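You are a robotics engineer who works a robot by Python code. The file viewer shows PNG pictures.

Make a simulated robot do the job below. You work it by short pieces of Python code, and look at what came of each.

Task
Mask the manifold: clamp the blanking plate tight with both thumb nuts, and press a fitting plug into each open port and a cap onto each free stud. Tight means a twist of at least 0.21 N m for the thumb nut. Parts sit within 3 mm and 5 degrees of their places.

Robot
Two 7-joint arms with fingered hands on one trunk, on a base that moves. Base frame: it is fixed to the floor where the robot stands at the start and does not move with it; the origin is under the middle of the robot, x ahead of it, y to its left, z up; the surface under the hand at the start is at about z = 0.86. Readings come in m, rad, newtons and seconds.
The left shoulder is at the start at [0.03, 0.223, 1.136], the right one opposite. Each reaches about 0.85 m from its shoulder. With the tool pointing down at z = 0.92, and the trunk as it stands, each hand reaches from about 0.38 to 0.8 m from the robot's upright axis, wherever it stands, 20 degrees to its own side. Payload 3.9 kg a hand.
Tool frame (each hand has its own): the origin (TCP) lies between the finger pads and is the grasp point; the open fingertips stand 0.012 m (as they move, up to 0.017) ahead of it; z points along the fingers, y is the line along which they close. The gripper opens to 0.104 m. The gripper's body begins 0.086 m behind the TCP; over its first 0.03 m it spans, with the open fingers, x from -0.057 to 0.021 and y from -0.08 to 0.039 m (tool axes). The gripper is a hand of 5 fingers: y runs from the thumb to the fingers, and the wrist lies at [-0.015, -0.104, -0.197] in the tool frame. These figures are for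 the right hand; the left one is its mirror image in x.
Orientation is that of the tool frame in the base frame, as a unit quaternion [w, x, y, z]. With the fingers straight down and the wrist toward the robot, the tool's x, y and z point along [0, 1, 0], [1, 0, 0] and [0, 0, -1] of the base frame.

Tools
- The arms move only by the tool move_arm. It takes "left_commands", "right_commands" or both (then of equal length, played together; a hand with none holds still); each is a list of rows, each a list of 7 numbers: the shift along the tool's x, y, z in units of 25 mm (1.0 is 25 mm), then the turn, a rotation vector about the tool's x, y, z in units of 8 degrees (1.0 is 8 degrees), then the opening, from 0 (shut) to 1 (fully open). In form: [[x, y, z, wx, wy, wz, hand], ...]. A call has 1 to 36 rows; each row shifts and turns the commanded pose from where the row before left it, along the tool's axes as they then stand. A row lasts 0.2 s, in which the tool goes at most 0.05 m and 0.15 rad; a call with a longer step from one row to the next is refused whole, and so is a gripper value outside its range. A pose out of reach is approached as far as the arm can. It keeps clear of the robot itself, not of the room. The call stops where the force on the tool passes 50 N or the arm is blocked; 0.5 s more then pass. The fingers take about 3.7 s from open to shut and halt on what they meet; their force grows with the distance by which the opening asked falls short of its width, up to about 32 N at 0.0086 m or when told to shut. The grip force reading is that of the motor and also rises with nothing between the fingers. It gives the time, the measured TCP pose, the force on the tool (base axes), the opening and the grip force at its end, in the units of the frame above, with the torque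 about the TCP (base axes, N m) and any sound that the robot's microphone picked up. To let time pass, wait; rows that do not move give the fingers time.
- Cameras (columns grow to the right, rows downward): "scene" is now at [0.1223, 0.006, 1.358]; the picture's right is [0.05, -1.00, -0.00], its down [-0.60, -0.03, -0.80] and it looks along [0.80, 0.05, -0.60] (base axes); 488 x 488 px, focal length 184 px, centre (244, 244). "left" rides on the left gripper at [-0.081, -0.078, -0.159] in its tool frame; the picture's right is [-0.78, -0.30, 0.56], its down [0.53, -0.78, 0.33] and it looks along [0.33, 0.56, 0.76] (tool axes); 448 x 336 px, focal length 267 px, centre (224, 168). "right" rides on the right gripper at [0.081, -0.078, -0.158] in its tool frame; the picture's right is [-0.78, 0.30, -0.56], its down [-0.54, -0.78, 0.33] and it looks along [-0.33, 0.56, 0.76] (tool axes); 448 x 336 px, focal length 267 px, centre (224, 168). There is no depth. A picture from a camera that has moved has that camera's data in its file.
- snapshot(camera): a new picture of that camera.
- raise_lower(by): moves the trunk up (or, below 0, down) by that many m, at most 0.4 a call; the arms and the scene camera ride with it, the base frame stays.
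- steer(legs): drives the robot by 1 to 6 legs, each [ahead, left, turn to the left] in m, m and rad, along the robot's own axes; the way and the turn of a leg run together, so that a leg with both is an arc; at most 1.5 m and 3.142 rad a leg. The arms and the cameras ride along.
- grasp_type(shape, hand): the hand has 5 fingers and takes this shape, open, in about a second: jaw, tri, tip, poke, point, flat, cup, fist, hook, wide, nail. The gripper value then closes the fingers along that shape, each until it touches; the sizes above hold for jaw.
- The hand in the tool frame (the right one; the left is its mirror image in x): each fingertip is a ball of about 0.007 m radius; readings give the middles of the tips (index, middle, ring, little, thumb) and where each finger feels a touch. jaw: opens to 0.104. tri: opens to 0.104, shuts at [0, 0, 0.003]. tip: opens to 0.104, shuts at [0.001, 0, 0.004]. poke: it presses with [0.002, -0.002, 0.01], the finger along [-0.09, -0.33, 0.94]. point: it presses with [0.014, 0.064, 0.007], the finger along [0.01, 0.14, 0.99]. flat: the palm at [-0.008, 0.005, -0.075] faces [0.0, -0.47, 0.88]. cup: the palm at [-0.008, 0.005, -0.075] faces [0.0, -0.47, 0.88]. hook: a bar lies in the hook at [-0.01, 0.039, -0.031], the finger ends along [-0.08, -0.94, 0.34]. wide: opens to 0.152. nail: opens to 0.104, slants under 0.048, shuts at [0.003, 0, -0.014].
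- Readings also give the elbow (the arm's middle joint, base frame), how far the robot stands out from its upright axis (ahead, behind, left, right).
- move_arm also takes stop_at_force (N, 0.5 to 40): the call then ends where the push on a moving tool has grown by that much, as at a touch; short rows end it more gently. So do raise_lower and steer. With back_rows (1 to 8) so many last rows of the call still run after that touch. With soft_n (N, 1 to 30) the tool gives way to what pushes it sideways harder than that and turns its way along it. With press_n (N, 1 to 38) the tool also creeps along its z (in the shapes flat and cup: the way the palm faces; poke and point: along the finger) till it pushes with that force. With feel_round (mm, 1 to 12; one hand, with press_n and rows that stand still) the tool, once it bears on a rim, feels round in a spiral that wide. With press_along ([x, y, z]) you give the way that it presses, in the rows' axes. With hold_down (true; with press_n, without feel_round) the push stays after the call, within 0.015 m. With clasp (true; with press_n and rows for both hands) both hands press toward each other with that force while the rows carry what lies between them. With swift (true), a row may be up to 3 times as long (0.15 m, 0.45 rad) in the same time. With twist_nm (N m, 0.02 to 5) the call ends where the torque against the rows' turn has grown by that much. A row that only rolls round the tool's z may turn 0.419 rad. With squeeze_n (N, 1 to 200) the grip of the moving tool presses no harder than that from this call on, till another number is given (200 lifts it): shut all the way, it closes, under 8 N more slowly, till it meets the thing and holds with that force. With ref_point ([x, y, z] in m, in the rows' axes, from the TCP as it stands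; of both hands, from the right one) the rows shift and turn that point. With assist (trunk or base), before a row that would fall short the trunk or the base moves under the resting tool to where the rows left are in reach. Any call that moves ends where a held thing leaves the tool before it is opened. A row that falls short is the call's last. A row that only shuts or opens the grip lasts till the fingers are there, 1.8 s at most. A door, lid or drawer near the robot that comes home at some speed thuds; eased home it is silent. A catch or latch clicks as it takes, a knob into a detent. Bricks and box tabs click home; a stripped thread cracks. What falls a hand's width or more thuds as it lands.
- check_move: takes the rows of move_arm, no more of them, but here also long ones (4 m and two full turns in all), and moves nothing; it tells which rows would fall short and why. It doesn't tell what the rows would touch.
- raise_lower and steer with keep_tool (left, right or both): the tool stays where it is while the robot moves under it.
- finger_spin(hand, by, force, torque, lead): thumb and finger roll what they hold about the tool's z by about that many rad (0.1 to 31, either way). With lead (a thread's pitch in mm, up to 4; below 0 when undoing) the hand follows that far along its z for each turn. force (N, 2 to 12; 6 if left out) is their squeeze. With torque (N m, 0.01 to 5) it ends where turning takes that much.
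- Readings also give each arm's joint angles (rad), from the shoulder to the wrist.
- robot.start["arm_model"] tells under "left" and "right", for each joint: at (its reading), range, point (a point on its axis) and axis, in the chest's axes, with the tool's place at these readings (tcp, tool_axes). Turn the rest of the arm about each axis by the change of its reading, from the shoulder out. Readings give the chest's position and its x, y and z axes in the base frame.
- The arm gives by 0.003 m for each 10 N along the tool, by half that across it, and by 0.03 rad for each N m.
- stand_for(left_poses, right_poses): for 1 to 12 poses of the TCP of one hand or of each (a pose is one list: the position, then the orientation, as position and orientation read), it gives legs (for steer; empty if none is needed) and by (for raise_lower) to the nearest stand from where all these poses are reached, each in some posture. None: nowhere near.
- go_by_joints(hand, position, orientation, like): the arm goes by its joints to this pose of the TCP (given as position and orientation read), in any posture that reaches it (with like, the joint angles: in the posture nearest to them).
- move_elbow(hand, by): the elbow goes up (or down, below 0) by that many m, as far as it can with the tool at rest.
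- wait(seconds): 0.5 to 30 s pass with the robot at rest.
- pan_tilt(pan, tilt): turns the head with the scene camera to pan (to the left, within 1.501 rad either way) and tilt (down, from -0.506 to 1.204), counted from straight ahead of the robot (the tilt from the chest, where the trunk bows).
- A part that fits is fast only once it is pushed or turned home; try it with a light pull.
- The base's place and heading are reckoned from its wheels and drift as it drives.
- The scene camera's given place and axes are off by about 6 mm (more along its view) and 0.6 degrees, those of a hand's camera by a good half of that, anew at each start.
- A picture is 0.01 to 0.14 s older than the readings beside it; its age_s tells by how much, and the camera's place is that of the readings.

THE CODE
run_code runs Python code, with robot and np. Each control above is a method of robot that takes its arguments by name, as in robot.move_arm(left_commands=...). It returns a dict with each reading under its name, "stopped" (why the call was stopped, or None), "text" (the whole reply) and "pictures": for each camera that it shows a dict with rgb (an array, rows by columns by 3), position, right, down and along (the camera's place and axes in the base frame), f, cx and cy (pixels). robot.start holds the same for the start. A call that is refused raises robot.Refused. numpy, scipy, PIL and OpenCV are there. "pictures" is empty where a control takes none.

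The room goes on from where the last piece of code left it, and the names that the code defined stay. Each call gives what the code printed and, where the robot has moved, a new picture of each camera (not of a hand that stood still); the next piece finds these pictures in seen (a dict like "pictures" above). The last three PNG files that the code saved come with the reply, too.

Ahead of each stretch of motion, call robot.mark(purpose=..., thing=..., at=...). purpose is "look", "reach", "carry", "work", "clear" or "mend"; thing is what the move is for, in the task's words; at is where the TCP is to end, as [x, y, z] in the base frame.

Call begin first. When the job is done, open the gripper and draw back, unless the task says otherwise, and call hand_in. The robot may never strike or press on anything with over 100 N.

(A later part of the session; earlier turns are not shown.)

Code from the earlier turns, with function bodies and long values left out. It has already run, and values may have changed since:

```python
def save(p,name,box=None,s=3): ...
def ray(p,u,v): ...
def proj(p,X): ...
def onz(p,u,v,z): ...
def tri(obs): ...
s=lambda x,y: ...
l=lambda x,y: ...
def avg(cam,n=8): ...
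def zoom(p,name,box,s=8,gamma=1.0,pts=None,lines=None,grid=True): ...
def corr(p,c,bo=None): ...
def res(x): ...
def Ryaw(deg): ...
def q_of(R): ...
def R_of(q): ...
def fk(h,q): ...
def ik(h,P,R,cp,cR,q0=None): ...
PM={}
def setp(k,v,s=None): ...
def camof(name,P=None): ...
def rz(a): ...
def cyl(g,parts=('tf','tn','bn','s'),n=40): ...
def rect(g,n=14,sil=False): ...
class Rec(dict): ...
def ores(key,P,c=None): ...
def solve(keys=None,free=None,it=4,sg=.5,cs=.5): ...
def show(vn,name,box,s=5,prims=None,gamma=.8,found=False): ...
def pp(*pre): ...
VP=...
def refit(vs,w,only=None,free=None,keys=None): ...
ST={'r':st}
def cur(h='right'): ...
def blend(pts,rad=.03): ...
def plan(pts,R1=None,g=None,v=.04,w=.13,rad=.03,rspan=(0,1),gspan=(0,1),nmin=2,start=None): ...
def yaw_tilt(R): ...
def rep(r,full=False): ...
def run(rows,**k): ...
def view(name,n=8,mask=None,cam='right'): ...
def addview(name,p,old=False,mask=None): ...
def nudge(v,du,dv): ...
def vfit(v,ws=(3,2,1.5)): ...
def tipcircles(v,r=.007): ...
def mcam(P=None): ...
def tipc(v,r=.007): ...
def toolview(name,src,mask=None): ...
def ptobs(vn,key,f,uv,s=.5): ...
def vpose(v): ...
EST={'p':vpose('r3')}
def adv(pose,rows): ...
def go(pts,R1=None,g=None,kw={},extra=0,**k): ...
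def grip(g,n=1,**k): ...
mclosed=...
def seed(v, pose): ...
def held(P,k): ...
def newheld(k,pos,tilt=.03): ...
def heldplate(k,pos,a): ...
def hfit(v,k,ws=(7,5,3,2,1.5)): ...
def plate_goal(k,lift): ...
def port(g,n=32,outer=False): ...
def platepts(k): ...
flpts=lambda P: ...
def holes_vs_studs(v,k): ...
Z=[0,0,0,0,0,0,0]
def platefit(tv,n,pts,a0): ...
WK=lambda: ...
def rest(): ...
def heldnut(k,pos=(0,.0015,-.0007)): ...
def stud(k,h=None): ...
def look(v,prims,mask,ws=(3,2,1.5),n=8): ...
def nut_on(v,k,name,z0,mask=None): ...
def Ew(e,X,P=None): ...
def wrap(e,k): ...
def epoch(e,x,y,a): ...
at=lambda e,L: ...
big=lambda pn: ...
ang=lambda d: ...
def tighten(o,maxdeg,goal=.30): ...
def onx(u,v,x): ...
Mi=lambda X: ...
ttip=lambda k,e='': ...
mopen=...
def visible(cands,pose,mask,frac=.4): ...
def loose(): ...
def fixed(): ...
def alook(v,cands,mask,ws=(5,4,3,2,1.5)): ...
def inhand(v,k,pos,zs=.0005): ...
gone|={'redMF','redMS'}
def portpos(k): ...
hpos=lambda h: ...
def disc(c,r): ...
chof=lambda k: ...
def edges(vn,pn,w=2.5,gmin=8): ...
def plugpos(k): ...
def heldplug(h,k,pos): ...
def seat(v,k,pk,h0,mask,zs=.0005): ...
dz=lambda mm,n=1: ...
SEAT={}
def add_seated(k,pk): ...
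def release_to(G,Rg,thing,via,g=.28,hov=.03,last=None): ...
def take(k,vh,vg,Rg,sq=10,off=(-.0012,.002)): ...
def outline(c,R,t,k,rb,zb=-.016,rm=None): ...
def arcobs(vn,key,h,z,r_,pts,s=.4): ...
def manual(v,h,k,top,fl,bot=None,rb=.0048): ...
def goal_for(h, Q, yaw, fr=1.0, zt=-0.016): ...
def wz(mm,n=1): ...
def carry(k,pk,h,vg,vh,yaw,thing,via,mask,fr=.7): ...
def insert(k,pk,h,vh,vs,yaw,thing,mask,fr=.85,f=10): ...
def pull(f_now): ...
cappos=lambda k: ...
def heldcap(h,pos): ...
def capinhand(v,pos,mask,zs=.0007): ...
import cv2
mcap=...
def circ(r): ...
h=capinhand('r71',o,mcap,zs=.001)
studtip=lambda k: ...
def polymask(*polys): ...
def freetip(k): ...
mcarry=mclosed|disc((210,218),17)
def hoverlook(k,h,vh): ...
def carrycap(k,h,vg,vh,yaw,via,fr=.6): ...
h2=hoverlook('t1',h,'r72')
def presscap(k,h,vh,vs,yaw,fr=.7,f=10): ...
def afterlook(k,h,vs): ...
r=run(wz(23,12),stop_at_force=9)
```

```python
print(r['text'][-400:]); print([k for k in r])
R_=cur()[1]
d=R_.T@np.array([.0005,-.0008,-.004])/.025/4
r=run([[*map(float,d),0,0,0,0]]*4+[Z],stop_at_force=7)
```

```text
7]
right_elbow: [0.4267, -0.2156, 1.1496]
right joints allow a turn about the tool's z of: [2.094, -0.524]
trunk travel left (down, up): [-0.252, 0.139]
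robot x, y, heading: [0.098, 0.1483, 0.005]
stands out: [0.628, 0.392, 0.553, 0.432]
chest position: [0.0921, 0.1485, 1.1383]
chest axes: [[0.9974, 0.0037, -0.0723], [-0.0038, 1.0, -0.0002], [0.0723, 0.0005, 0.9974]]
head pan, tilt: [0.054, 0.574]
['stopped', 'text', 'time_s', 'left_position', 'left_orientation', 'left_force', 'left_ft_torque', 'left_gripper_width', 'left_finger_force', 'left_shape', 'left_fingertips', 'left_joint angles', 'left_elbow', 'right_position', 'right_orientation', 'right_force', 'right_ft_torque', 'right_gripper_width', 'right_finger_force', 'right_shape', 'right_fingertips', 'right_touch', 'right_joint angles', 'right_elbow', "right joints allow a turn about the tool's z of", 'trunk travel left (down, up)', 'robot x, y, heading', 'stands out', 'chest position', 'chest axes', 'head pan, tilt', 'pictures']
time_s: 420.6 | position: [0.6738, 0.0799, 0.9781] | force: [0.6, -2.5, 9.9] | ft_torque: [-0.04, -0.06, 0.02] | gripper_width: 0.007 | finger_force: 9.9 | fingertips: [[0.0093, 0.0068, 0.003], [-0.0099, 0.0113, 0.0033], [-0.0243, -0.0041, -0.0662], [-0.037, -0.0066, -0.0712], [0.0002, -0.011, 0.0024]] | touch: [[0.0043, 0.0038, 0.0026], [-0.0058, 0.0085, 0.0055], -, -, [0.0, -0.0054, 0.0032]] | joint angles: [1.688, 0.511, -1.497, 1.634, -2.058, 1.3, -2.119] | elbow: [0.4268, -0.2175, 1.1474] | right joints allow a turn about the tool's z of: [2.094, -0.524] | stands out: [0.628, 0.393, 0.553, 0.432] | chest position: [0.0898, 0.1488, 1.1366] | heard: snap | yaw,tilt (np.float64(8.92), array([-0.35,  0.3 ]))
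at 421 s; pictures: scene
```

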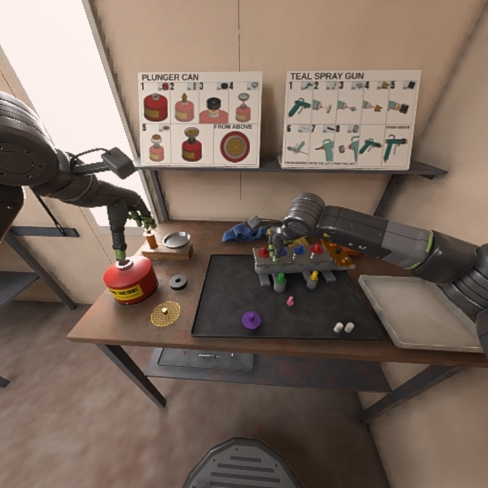

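```python
f=pull(8.5)
afterlook('t1','h72','r75')
```

```text
time_s: 421.9 | position: [0.6726, 0.0788, 0.9812] | force: [2.2, -0.3, 0.6] | mean force: [1.25, -0.59, 1.37] | ft_torque: [0.01, -0.03, -0.03] | gripper_width: 0.0069 | finger_force: 10.0 | fingertips: [[0.0084, 0.0062, 0.0034], [-0.0099, 0.0113, 0.0033], [-0.0243, -0.0041, -0.0662], [-0.037, -0.0066, -0.0712], [0.0002, -0.011, 0.0024]] | touch: [[0.0044, 0.005, 0.0035], [-0.0061, 0.0084, 0.0065], -, -, [-0.0001, -0.0053, 0.0019]] | joint angles: [1.691, 0.513, -1.496, 1.635, -2.049, 1.306, -2.121] | elbow: [0.4237, -0.218, 1.1526] | right joints allow a turn about the tool's z of: [2.094, -0.524] | stands out: [0.628, 0.392, 0.553, 0.432] | chest position: [0.092, 0.1483, 1.1382] | yaw,tilt (np.float64(9.09), array([-0.92,  0.33]))
pull force 1.37 rise mm 3.1
['top@E2', 'b1@E2', 'b2@E2', 'in_b2@E2', 'in_b1@E2', 'in_p1@E2']
r75 fit 0.26 [0.6727 0.0793 0.9809] (np.float64(9.12), array([-0.83,  0.46])) seen-est mm [ 0.1  0.5 -0.3]
stud in tool [-0.0026  0.0027 -0.0001]
held fit 0.14
h75.x=-4.3(0.9)  h75.y=2.7(0.9)  h75.z=0.0(1.5)  h75.rx=-36.1(16.9)  h75.ry=-6.2(15.2)
mouth-stud mm [  0.9  -1.4 -25.7]
at 422 s; pictures: scene, b.png
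```

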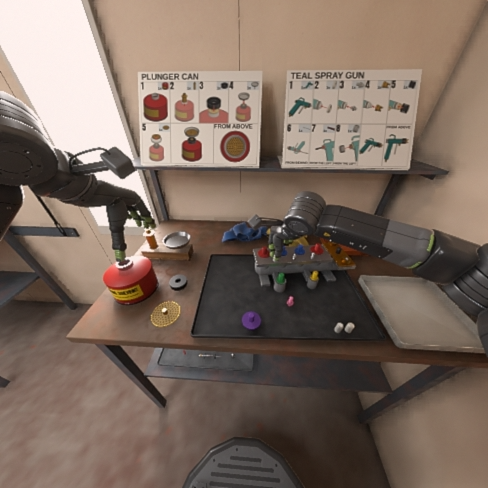

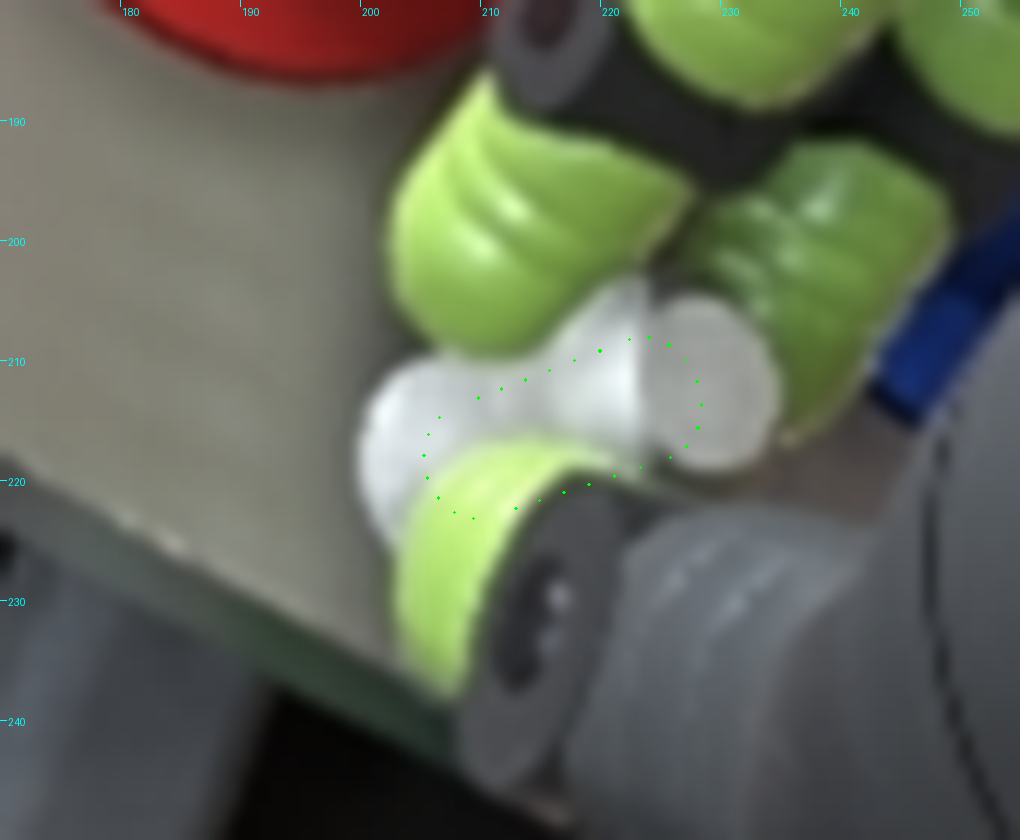

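```python
f=pull(1.6)
```

```text
time_s: 423.8 | position: [0.6737, 0.0795, 0.9854] | force: [1.6, 0.1, 0.4] | mean force: [0.38, -0.54, -0.35] | ft_torque: [0.01, -0.02, -0.01] | gripper_width: 0.0077 | finger_force: 10.3 | fingertips: [[0.0087, 0.0074, 0.0032], [-0.0099, 0.0113, 0.0033], [-0.0243, -0.0041, -0.0662], [-0.037, -0.0066, -0.0712], [0.0005, -0.0098, 0.0019]] | touch: [[0.0049, 0.0051, 0.0036], [-0.0062, 0.0078, 0.0047], -, -, [0.0001, -0.0058, 0.0019]] | joint angles: [1.698, 0.513, -1.492, 1.632, -2.042, 1.311, -2.124] | elbow: [0.427, -0.2142, 1.1541] | right joints allow a turn about the tool's z of: [2.094, -0.524] | stands out: [0.628, 0.392, 0.553, 0.432] | chest position: [0.0919, 0.1484, 1.1383] | heard: pop | yaw,tilt (np.float64(9.09), array([-0.76,  0.35]))
pull force -0.35 rise mm 4.2
at 424 s; pictures: scene, right
```

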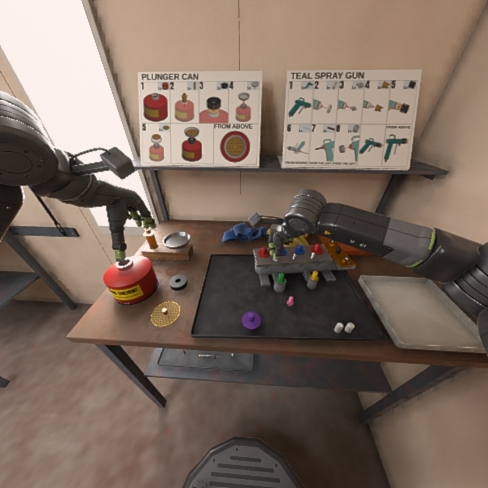

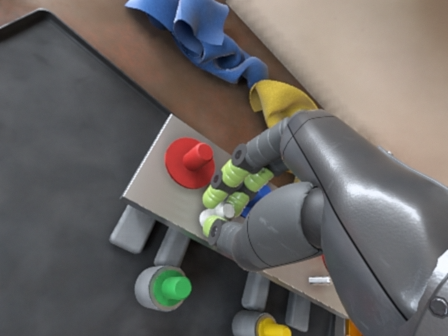

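```python
robot.mark(purpose='mend',thing='white cap',at=[0.673,0.079,1.008])
r=run(wz(-23,5)+[Z])
EST['p']=cur()
h2=hoverlook('t1','h72','r76')
```

```text
time_s: 425.0 | position: [0.6731, 0.0782, 1.0086] | force: [0.3, -0.2, -0.1] | ft_torque: [0.0, -0.02, 0.02] | gripper_width: 0.0077 | finger_force: 9.9 | fingertips: [[0.0083, 0.0075, 0.0036], [-0.0099, 0.0113, 0.0033], [-0.0243, -0.0041, -0.0662], [-0.037, -0.0066, -0.0712], [0.0002, -0.0106, 0.0016]] | touch: [[0.005, 0.0041, 0.0029], [-0.0055, 0.0074, 0.0035], -, -, [0.0005, -0.0052, 0.0014]] | joint angles: [1.735, 0.511, -1.471, 1.625, -2.002, 1.344, -2.145] | elbow: [0.425, -0.2184, 1.1646] | right joints allow a turn about the tool's z of: [1.92, -0.524] | stands out: [0.626, 0.392, 0.553, 0.433] | chest position: [0.0915, 0.1484, 1.1383] | yaw,tilt (np.float64(9.09), array([-0.92,  0.33]))
['top@E2', 'b1@E2', 'b2@E2', 'in_b2@E2', 'in_b1@E2', 'in_p1@E2']
r76 fit 0.25 [0.6711 0.0782 1.009 ] (np.float64(9.09), array([-0.76,  0.4 ])) seen-est mm [-2.   0.   0.4]
stud in tool [-0.0026  0.0047  0.028 ]
held fit 0.24
h76.x=-3.8(0.4)  h76.y=2.3(0.4)  h76.z=-1.0(0.7)  h76.rx=3.5(15.8)  h76.ry=6.2(13.8)
mouth-stud mm [-2.2 -1.5  3.4] tilt [ 1.  -0.7]
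at 425 s; pictures: scene, right, a.png, b.png, c.png
```

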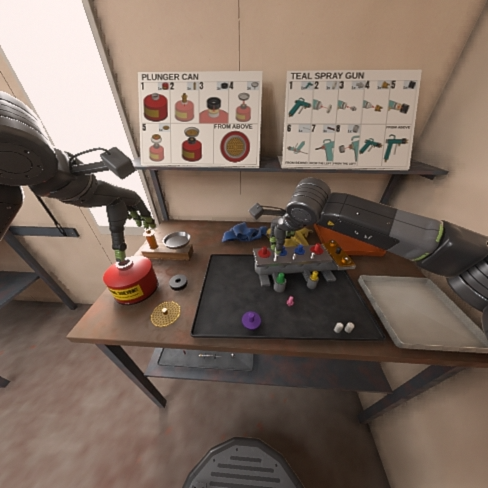

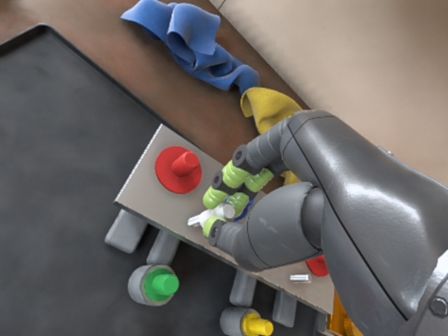

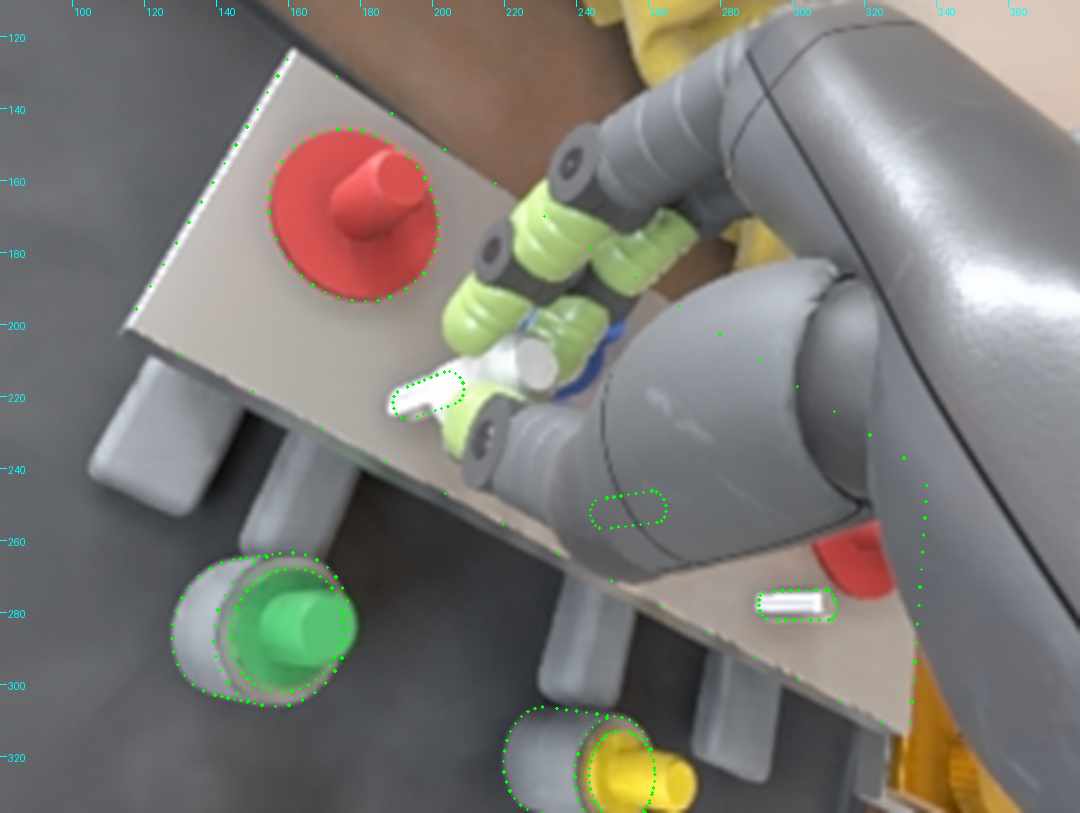

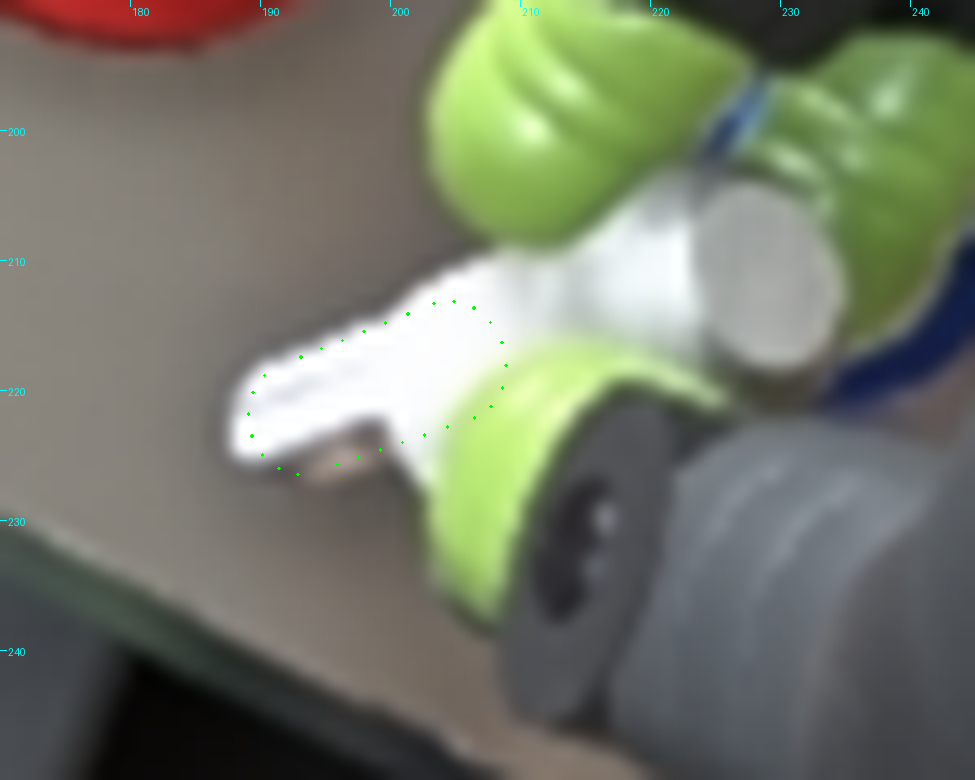

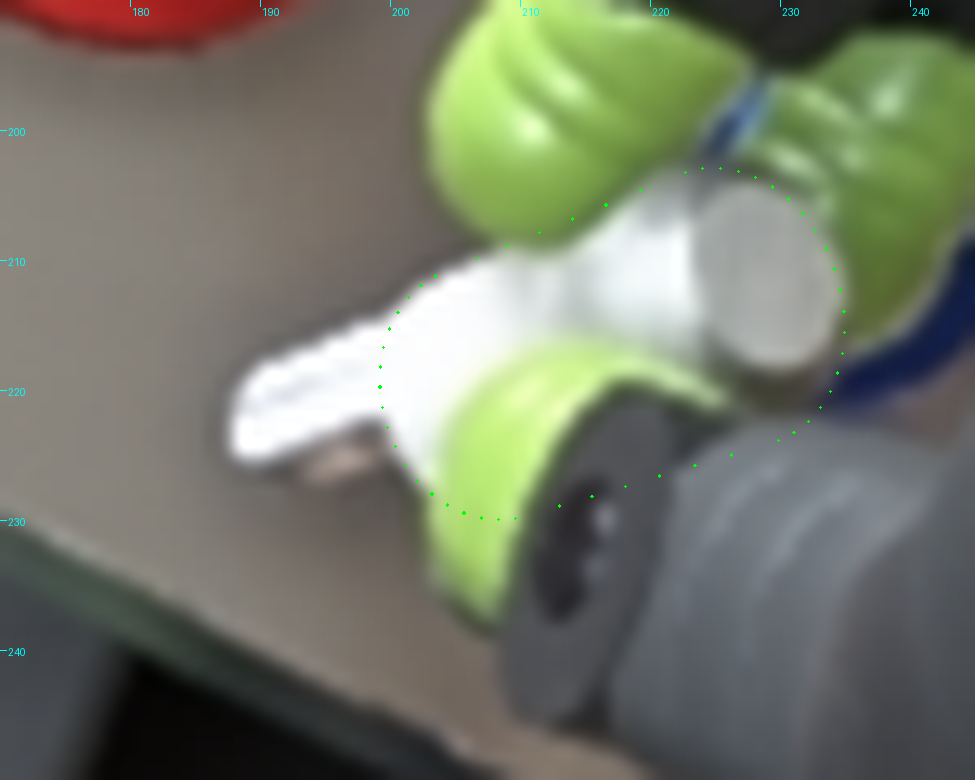

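```python
robot.mark(purpose='work',thing='white cap',at=[0.6733,0.079,0.981])
EST['p']=vpose('r76');Rq=EST['p'][1];B=np.array([.6734,.0791,1.0056])
rows=plan([B+[0,0,.003]],Rq,0,start=EST['p'],nmin=2)
rows+=plan([B-[0,0,.011]],Rq,0,start=adv(EST['p'],rows),v=.0025)
r=run(rows,stop_at_force=4.5)
if not r['stopped']:
    EST['p']=adv(EST['p'],rows);r=run(plan([B-[0,0,.035]],Rq,0,start=EST['p'],v=.0025)+[Z],stop_at_force=13)
afterlook('t1','h72','r77')
```

```text
time_s: 427.5 | position: [0.6746, 0.0803, 0.9935] | force: [-0.1, 0.7, 0.2] | ft_torque: [0.0, 0.0, 0.0] | gripper_width: 0.0075 | finger_force: 10.4 | fingertips: [[0.0089, 0.0081, 0.004], [-0.0087, 0.0106, 0.0026], [-0.0243, -0.0041, -0.0662], [-0.037, -0.0066, -0.0712], [-0.0005, -0.0108, 0.002]] | touch: [[0.0048, 0.0044, 0.0028], [-0.0057, 0.0082, 0.004], -, -, [-0.0013, -0.0043, 0.0029]] | joint angles: [1.71, 0.506, -1.485, 1.62, -2.026, 1.321, -2.136] | elbow: [0.4265, -0.2148, 1.1561] | right joints allow a turn about the tool's z of: [1.92, -0.524] | stands out: [0.629, 0.392, 0.553, 0.431] | chest position: [0.0918, 0.1484, 1.1383] | yaw,tilt (np.float64(9.09), array([-0.92,  0.33]))
time_s: 430.3 | position: [0.6748, 0.0799, 0.9761] | force: [-2.4, 0.9, 11.4] | ft_torque: [0.0, -0.01, -0.01] | gripper_width: 0.008 | finger_force: 10.3 | fingertips: [[0.0088, 0.0066, 0.0046], [-0.0086, 0.0113, 0.0021], [-0.0243, -0.0041, -0.0662], [-0.037, -0.0066, -0.0712], [-0.002, -0.011, 0.0034]] | touch: [[0.0041, 0.0041, 0.0028], [-0.0051, 0.0067, 0.0049], -, -, [-0.0016, -0.0057, 0.0034]] | joint angles: [1.679, 0.513, -1.501, 1.628, -2.065, 1.29, -2.119] | elbow: [0.4293, -0.2162, 1.1445] | right joints allow a turn about the tool's z of: [2.094, -0.524] | stands out: [0.63, 0.393, 0.553, 0.432] | chest position: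 [0.0897, 0.1482, 1.1369] | heard: snap | yaw,tilt (np.float64(8.92), array([-0.45,  0.53]))
['top@E2', 'b1@E2', 'b2@E2', 'in_b2@E2', 'in_b1@E2', 'in_p1@E2']
r77 fit 0.27 [0.674  0.0798 0.976 ] (np.float64(9.14), array([-0.4 ,  0.55])) seen-est mm [-0.8 -0.1 -0.1]
stud in tool [-0.0029  0.0013 -0.0049]
held fit 0.15
h77.x=-5.5(0.9)  h77.y=3.5(0.9)  h77.z=-2.6(1.4)  h77.rx=8.6(19.8)  h77.ry=-7.4(15.3)
mouth-stud mm [  2.2  -2.1 -27.9]
at 430 s; pictures: scene, right, b.png
```

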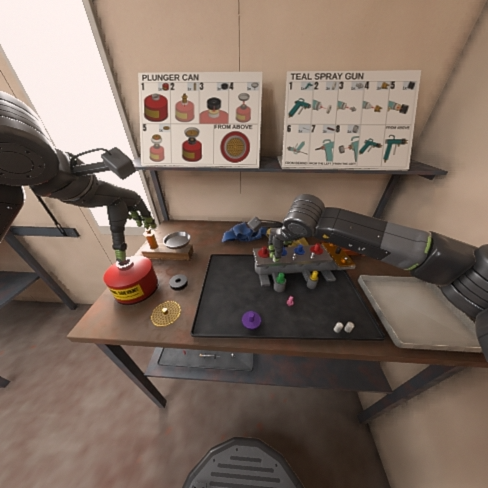

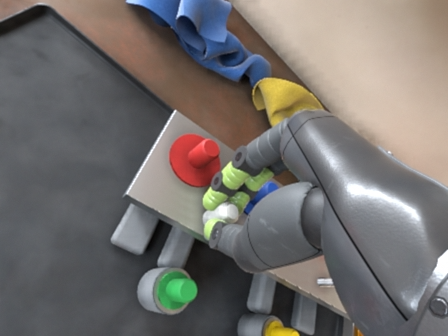

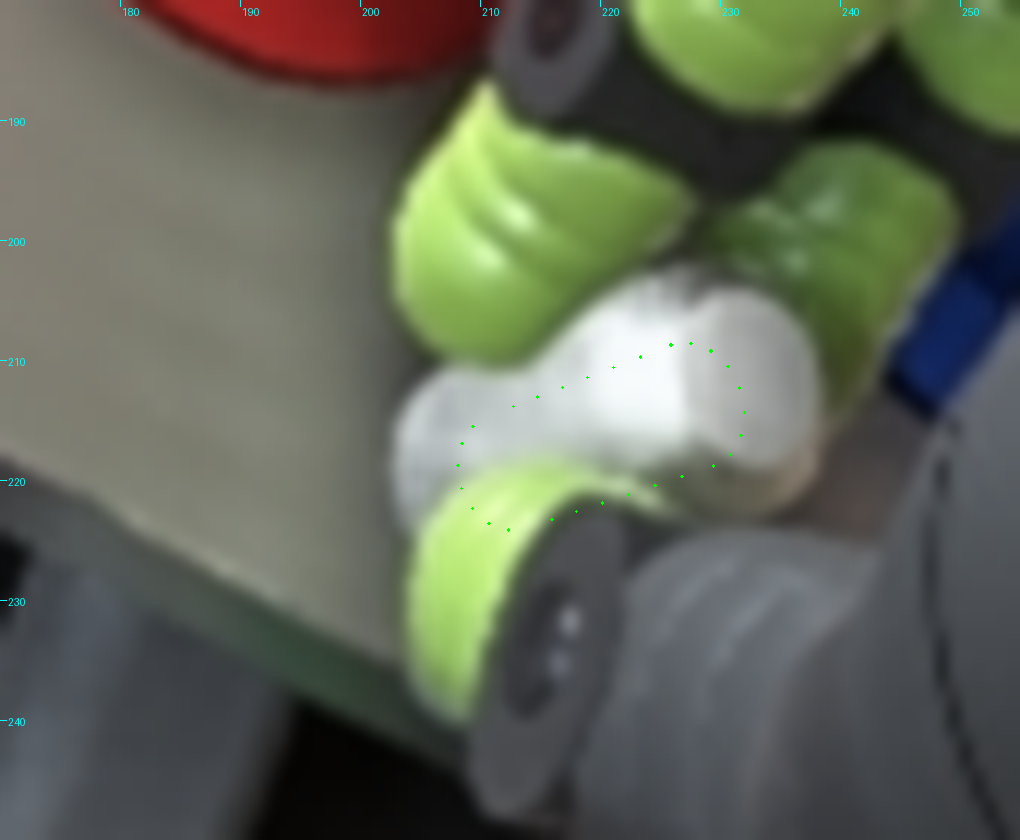

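```python
def pull2(f_now,goal=-2.2,maxn=5):
    z0=cur()[0][2];f=f_now;mm=max(f,0)*.85+1.
    for i in range(maxn):
        r=robot.move_arm(right_commands=wz(-mm,max(2,int(mm/2)))+[Z]*2);ST['r']=r;f=r['right_mean force'][2]
        print('up',round(mm,1),'F',np.round(r['right_mean force'],2),'z',r['right_position'][2],r.get('heard'))
        if r.get('heard') or f<goal: break
        mm=float(np.clip((f-goal)*.7+.4,1.,3.))
    return f,r.get('heard')
pull2(11.4)
```

```text
up 10.7 F [ 0.09  0.   -2.08] z 0.9773 None
up 1.0 F [-0.46 -1.02 -1.81] z 0.9817 pop
at 433 s; pictures: scene, right
```

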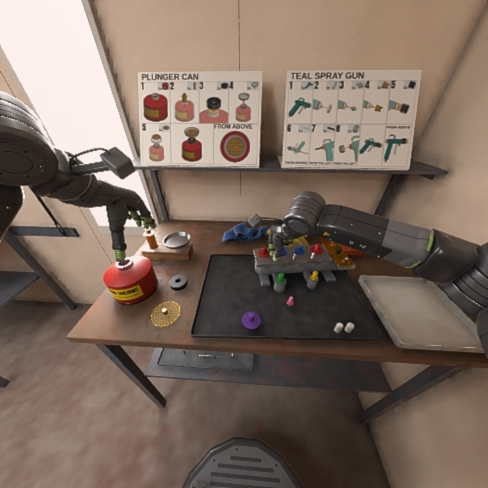

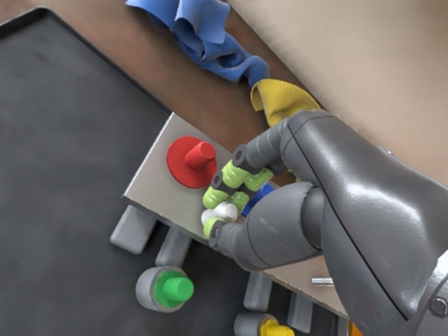

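```python
robot.mark(purpose='mend',thing='white cap',at=[0.674,0.0795,0.997])
r=run(wz(-16,4),squeeze_n=18)
robot.mark(purpose='work',thing='white cap',at=[0.674,0.0795,0.977])
r=run(wz(20,8)+wz(4,3)+[Z]*2,stop_at_force=12)
if not r['stopped']:
    for i in range(4):
        r=robot.move_arm(right_commands=wz(3,2)+[Z]*2);ST['r']=r
        print(np.round(r['right_mean force'],2),r['right_position'],r.get('heard'))
        if r['right_mean force'][2]>15 or np.hypot(*r['right_mean force'][:2])>6: break
afterlook('t1','h77','r78')
```

```text
time_s: 434.9 | position: [0.6744, 0.0782, 0.9955] | force: [-0.4, -1.6, -1.5] | ft_torque: [0.02, -0.01, 0.0] | gripper_width: 0.0072 | finger_force: 17.8 | fingertips: [[0.0094, 0.007, 0.0032], [-0.0077, 0.0103, 0.0022], [-0.0243, -0.0041, -0.0662], [-0.037, -0.0066, -0.0712], [-0.0004, -0.0097, 0.0023]] | touch: [[0.0052, 0.0048, 0.0031], [-0.0057, 0.0084, 0.0046], -, -, [-0.0007, -0.0048, 0.0035]] | joint angles: [1.714, 0.508, -1.482, 1.621, -2.023, 1.326, -2.138] | elbow: [0.4267, -0.215, 1.1564] | right joints allow a turn about the tool's z of: [1.92, -0.524] | stands out: [0.629, 0.392, 0.553, 0.431] | chest position: [0.0923, 0.1481, 1.1364] | yaw,tilt (np.float64(9.09), array([-0.83,  0.26]))
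time_s: 437.7 | position: [0.6731, 0.0793, 0.9765] | force: [-0.9, -1.7, 9.3] | mean force: [-0.64, -2.84, 7.42] | ft_torque: [-0.02, -0.06, -0.02] | gripper_width: 0.0074 | finger_force: 17.7 | fingertips: [[0.0094, 0.007, 0.0032], [-0.0084, 0.0112, 0.0019], [-0.0243, -0.0041, -0.0662], [-0.037, -0.0066, -0.0712], [-0.0004, -0.0097, 0.0023]] | touch: [[0.005, 0.0029, 0.0026], [-0.0041, 0.0083, 0.0051], -, -, [0.0003, -0.006, 0.0018]] | joint angles: [1.682, 0.511, -1.499, 1.628, -2.059, 1.297, -2.121] | elbow: [0.4257, -0.2146, 1.1476] | right joints allow a turn about the tool's z of: [2.094, -0.524] | stands out: [0.629, 0.393, 0.553, 0.432] | chest position: [0.0894, 0.1482, 1.1366] | yaw,tilt (np.float64(8.92), array([-0.6 ,  0.36]))
[ 0.55 -3.47 10.96] [0.6748, 0.0781, 0.9756] None
[ 0.67 -4.41 13.19] [0.6744, 0.0788, 0.9748] snap
[ 0.49 -4.39 17.34] [0.6749, 0.0796, 0.9747] None
['top@E2', 'b1@E2', 'b2@E2', 'in_b2@E2', 'in_b1@E2', 'in_p1@E2']
r78 fit 0.26 [0.6738 0.0791 0.9748] (np.float64(8.93), array([0.04, 0.54])) seen-est mm [-1.1 -0.5  0.1]
stud in tool [-0.0022  0.0017 -0.0061]
held fit 0.14
h78.x=-4.9(0.8)  h78.y=4.2(0.9)  h78.z=-3.8(1.3)  h78.rx=22.4(20.0)  h78.ry=0.7(15.6)
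mouth-stud mm [  2.4  -2.1 -27.9]
at 440 s; pictures: scene, right, b.png
```

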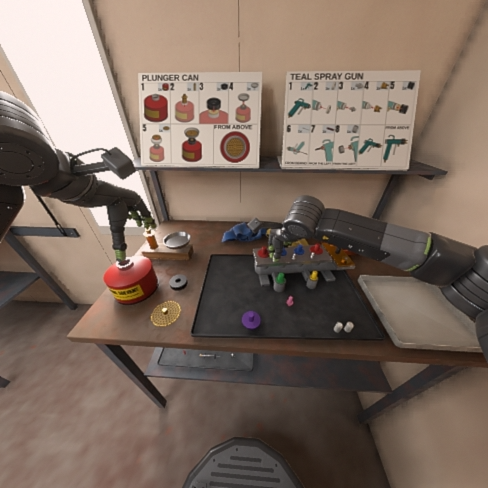

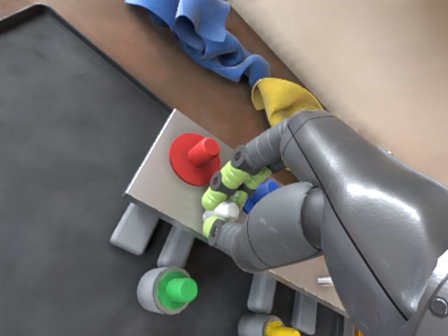

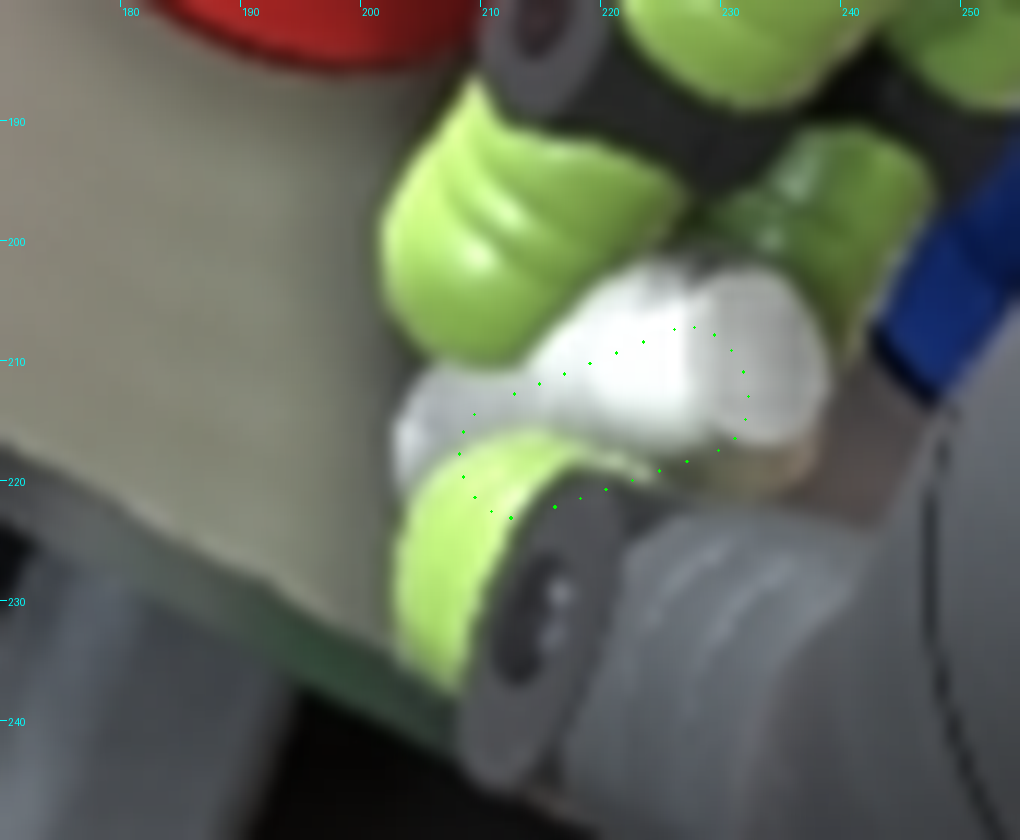

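```python
def pull2(f_now,goal=-.7,maxn=5,lat=(0,0),**kw):
    f=f_now
    for i in range(maxn):
        mm=float(max(.9,(f+1.3)*.72));n=max(2,int(mm/2));d=cur()[1].T@np.r_[np.array(lat)*(i==0),mm]/25/n
        r=robot.move_arm(right_commands=[[*map(float,d),0,0,0,0]]*n+[Z]*2,**kw);ST['r']=r;f=r['right_mean force'][2]
        print('up',round(mm,1),'F',np.round(r['right_mean force'],2),'z',r['right_position'][2],r.get('heard'))
        if r.get('heard') or f<goal: break
    return f,r.get('heard')
pull2(17.0,lat=(0,-.6))
```

```text
up 13.2 F [ 0.33 -1.3   0.26] z 0.9766 None
up 1.1 F [ 0.62 -2.01 -3.44] z 0.9771 None
at 443 s; pictures: scene
```

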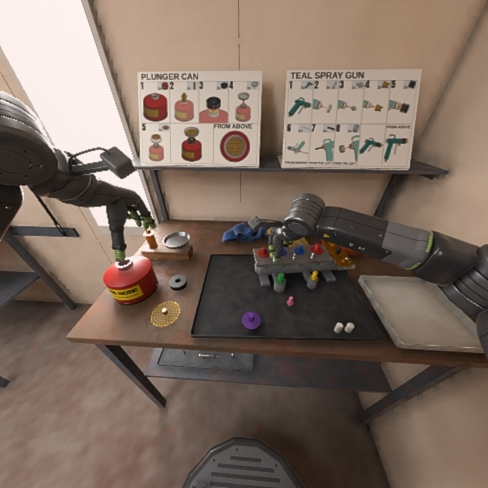

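```python
Rg=Ryaw(7);G=cappos('capA')-Rg@[-.0015,.0012,0]-[0,0,.0055]
EST['p']=(vpose('r78')[0]+[0,-.0005,.003],cur()[1]);p0=EST['p'][0]
robot.mark(purpose='clear',thing='white cap',at=[float(x) for x in p0]);r=grip(.28,1)
if not r.get('heard'):
    robot.mark(purpose='reach',thing='white cap',at=[float(x) for x in G])
    go([p0+[0,0,.055],np.r_[G[:2],.985],G+[0,0,.04]],Rg,.28,rad=.04,rspan=(.15,.85),v=.03,extra=1)
    t_,Rt=alook('r79',loose()+at('E2',['top','b1','b2','in_b1','in_b2']),mopen)
    print('cap in tool',Rt.T@(cappos('capA')-t_))
    show('r79','a.png',(0,0,448,336),2.5)
```

```text
time_s: 445.6 | position: [0.6742, 0.079, 0.9766] | force: [-0.6, -0.5, 1.0] | mean force: [-0.08, -0.64, 0.08] | ft_torque: [-0.01, -0.01, -0.03] | gripper_width: 0.0299 | finger_force: 0.2 | fingertips: [[0.008, 0.0222, 0.0037], [-0.0077, 0.0215, 0.0044], [-0.025, -0.0065, -0.055], [-0.0361, -0.0085, -0.0635], [0.0, -0.0231, 0.0025]] | joint angles: [1.684, 0.513, -1.499, 1.63, -2.056, 1.3, -2.121] | elbow: [0.4261, -0.2189, 1.1478] | right joints allow a turn about the tool's z of: [2.094, -0.524] | stands out: [0.636, 0.392, 0.553, 0.432] | chest position: [0.0915, 0.1493, 1.1373] | yaw,tilt (np.float64(9.01), array([-0.85,  0.42]))
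time_s: 449.4 | position: [0.4995, -0.0894, 0.927] | force: [0.6, -0.3, 0.9] | ft_torque: [0.03, 0.04, 0.03] | gripper_width: 0.0299 | finger_force: 0.1 | fingertips: [[0.008, 0.0222, 0.0037], [-0.0077, 0.0215, 0.0044], [-0.025, -0.0065, -0.055], [-0.0365, -0.0088, -0.0626], [0.0, -0.0231, 0.0025]] | joint angles: [1.532, 1.269, -1.491, 2.382, -2.168, 1.239, -2.053] | elbow: [0.2477, -0.3798, 1.126] | right joints allow a turn about the tool's z of: [5.411, -0.524] | stands out: [0.502, 0.393, 0.552, 0.595] | chest position: [0.0914, 0.1473, 1.1371] | yaw,tilt (np.float64(7.06), array([-0.18,  0.31]))
  est [ 0.4997 -0.088   0.9249] read-est mm [-0.2 -1.4  2.1]
['pinkF', 'capA', 'top@E2', 'b1@E2', 'b2@E2', 'in_b2@E2']
r79 fit 0.26 [ 0.4994 -0.0897  0.9273] (np.float64(7.03), array([-0.25,  0.3 ])) seen-est mm [-0.3 -1.7  2.3]
cap in tool [-0.      0.0018  0.0368]
at 449 s; pictures: scene, right, a.png
```

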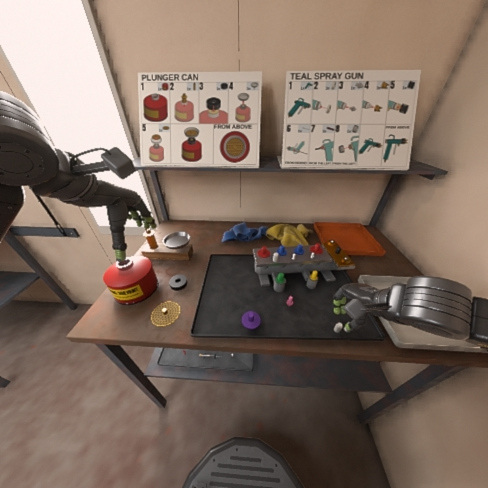

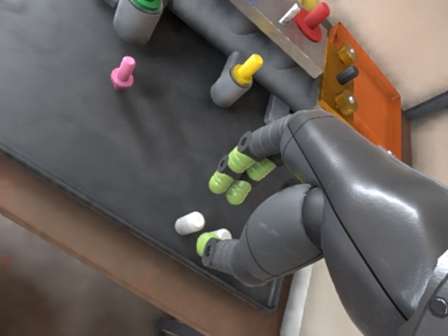

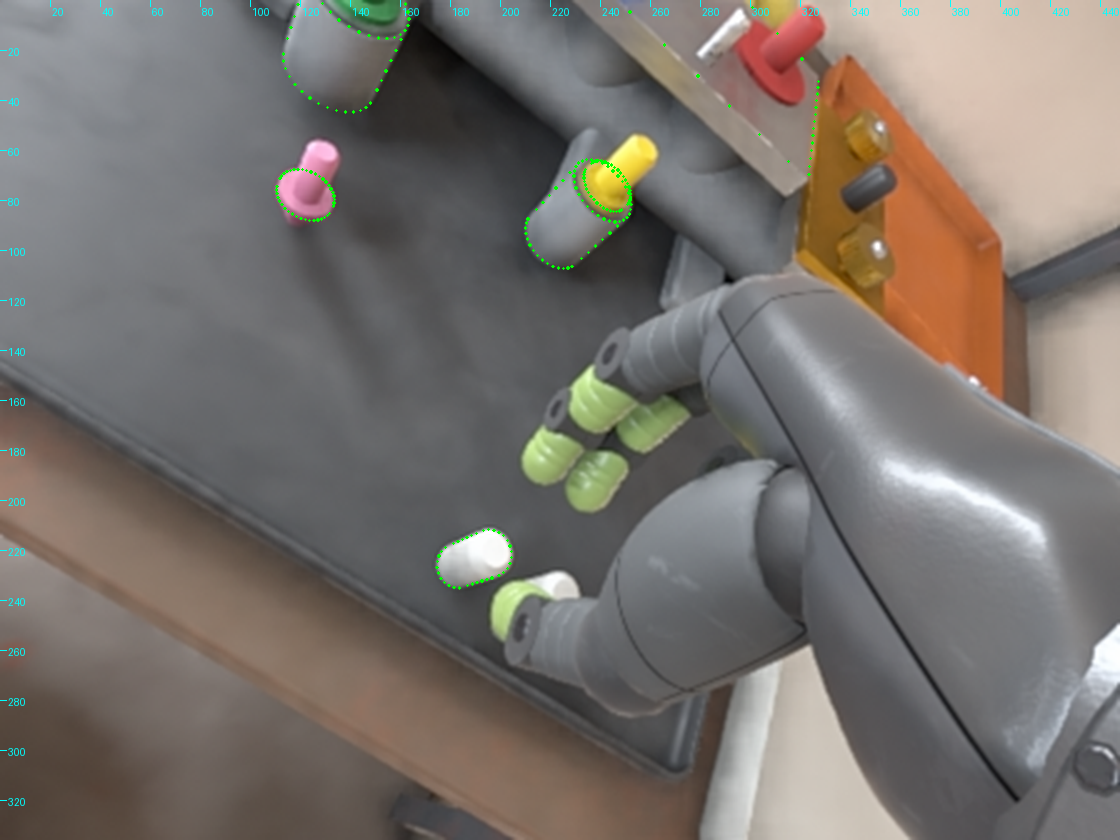

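```python
def takecap(k,vh,vg,Rg,sq=12):
    solve(WK());EST['p']=vpose(vh);G=cappos(k)-Rg@[-.002,.0015,0]-[0,0,.005]
    go([G+[0,0,.024],G],Rg,v=.005,kw=dict(stop_at_force=4))
    assert not ST['r']['stopped']
    grip(0,4,squeeze_n=sq);gone.add(k)
    t_,Rt=alook(vg,loose()+at('E2',['top','b1','b2','in_b2']),mcarry);o=Rt.T@(cappos(k)-t_);print('cap in tool',o)
    h=capinhand(vg,o,mcap);show('T'+vg[1:],'a.png',(185,190,255,245),13,gamma=1.2);return h
h=takecap('capA','r79','r80',Rg)
```

```text
time_s: 452.4 | position: [0.5002, -0.0832, 0.8855] | force: [-0.3, -0.4, 0.4] | ft_torque: [-0.01, 0.03, -0.03] | gripper_width: 0.0303 | finger_force: 0.1 | fingertips: [[0.008, 0.0222, 0.0037], [-0.0077, 0.0215, 0.0044], [-0.025, -0.0065, -0.055], [-0.0365, -0.0088, -0.0626], [0.0, -0.0231, 0.0025]] | touch: [-, -, -, -, [0.0031, -0.0252, 0.011]] | joint angles: [1.468, 1.237, -1.585, 2.377, -2.334, 1.185, -1.974] | elbow: [0.2537, -0.3773, 1.1106] | right joints allow a turn about the tool's z of: [5.411, -0.524] | stands out: [0.502, 0.393, 0.552, 0.59] | chest position: [0.0913, 0.1474, 1.1368] | stopped in row 11 (right hand): the force on the tool changed by as much as was asked; the commanded pose now lies on the row's line, as far along as the tool got | yaw,tilt (np.float64(7.06), array([ 0.17, -0.15]))
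  est [ 0.5002 -0.0832  0.8855] read-est mm [0. 0. 0.]
Traceback (most recent call last):
  File "code111", line 8, in <module>
    h=takecap('capA','r79','r80',Rg)
  File "code111", line 4, in takecap
    assert not ST['r']['stopped']
           ^^^^^^^^^^^^^^^^^^^^^^
AssertionError
at 452 s; pictures: scene, right
```

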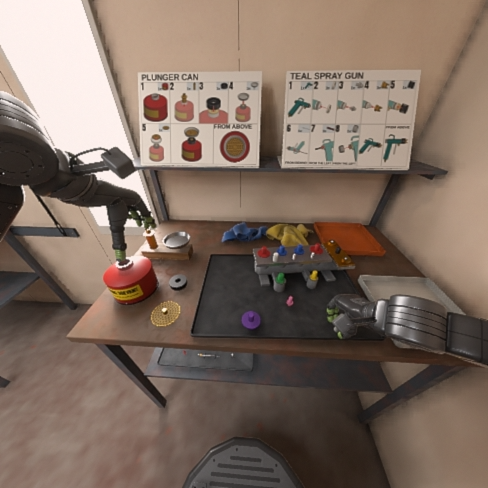

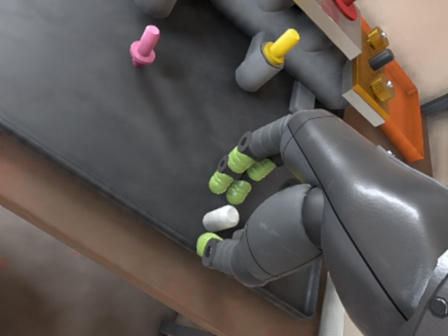

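```python
t_,Rt=alook('r80',loose()+at('E2',['top','b1','b2','in_b2']),mopen,ws=(6,5,4,3,2,1.5));print('cap in tool',Rt.T@(cappos('capA')-t_))
show('r80','a.png',(100,0,448,336),3)
```

```text
['pinkF', 'capA', 'top@E2', 'b2@E2', 'in_b2@E2']
r80 fit 0.25 [ 0.4996 -0.0832  0.8868] (np.float64(7.03), array([ 0.22, -0.05])) seen-est mm [-0.6 -0.   1.3]
cap in tool [-0.0059  0.0008 -0.004 ]
at 452 s; pictures: a.png
```

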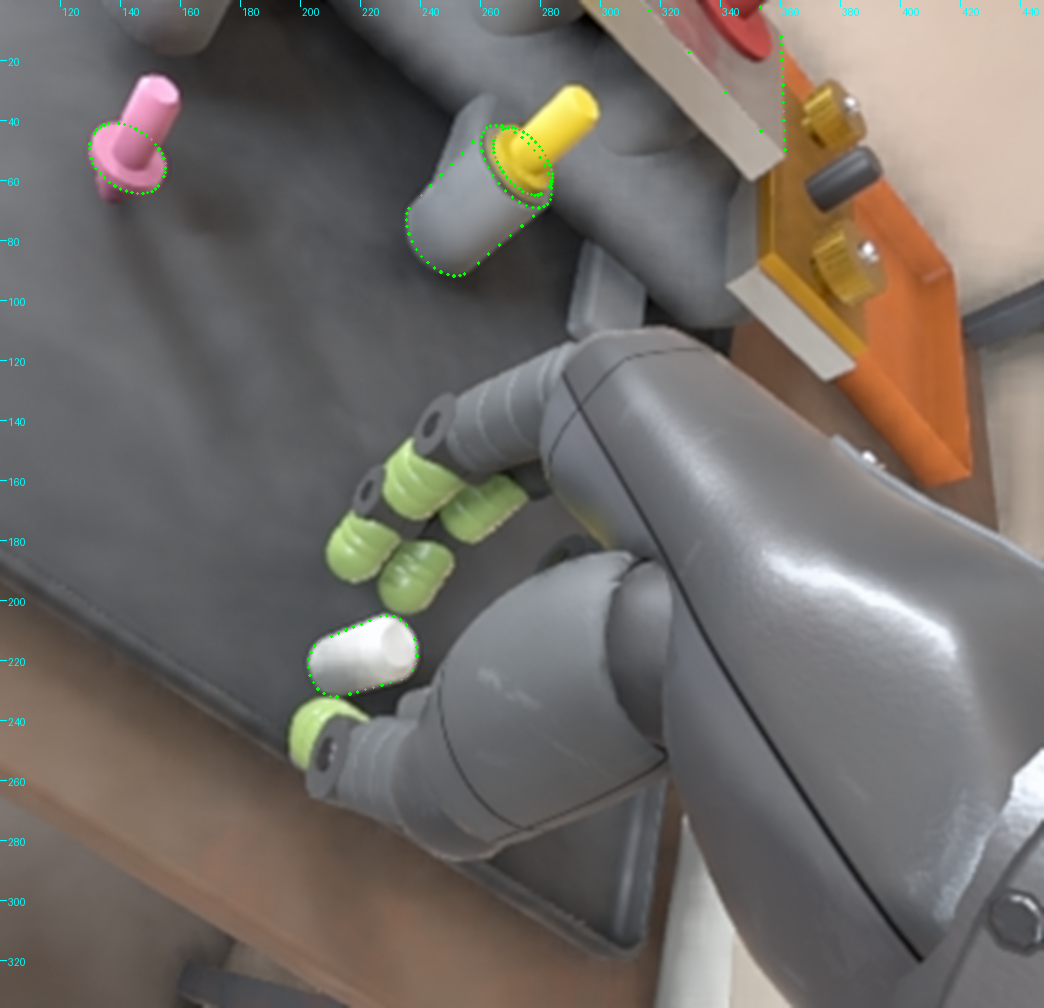

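```python
rows=[[-2/25,0,-1/25,0,0,0,.28],[-1.7/25,0,0,0,0,0,.28],[0,0,0,0,0,0,.28]]
EST['p']=adv(vpose('r80'),rows)
r=run(rows+[Z]*4,squeeze_n=12);gone.add('capA')
t_,Rt=alook('r81',loose()+at('E2',['top','b1','b2','in_b2']),mcarry);o=Rt.T@(cappos('capA')-t_);print('cap in tool',o)
h=capinhand('r81',o,mcap);show('T81','a.png',(185,190,255,245),13,gamma=1.2)
```

```text
time_s: 455.4 | position: [0.5008, -0.0887, 0.8869] | force: [-0.7, -0.9, 0.5] | mean force: [0.09, 0.12, 0.13] | ft_torque: [0.0, 0.0, 0.01] | gripper_width: 0.0047 | finger_force: 8.4 | fingertips: [[0.0095, 0.011, 0.0045], [-0.0088, 0.0074, 0.0036], [-0.0252, -0.007, -0.0629], [-0.0362, -0.0067, -0.0681], [0.0013, -0.0108, 0.0027]] | touch: [[0.0061, 0.0075, 0.0032], [-0.0063, 0.0036, 0.0046], -, -, [-0.0003, -0.0062, 0.0029]] | joint angles: [1.47, 1.257, -1.583, 2.375, -2.325, 1.173, -1.991] | elbow: [0.2512, -0.3807, 1.1138] | right joints allow a turn about the tool's z of: [5.411, -0.524] | stands out: [0.502, 0.393, 0.552, 0.592] | chest position: [0.0914, 0.1473, 1.1369] | yaw,tilt (np.float64(7.06), array([ 0.17, -0.15]))
['pinkF', 'top@E2', 'b2@E2', 'in_b2@E2']
r81 fit 0.36 [ 0.5001 -0.0888  0.8883] (np.float64(7.09), array([ 0.16, -0.14])) seen-est mm [ 0.1 -1.9  0.5]
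cap in tool [-0.0003  0.0009 -0.0025]
held fit 0.12
h81.x=1.0(0.4)  h81.y=1.0(0.4)  h81.z=-2.6(0.7)  h81.rx=7.8(13.0)  h81.ry=22.2(13.2)
at 455 s; pictures: scene, right, a.png
```

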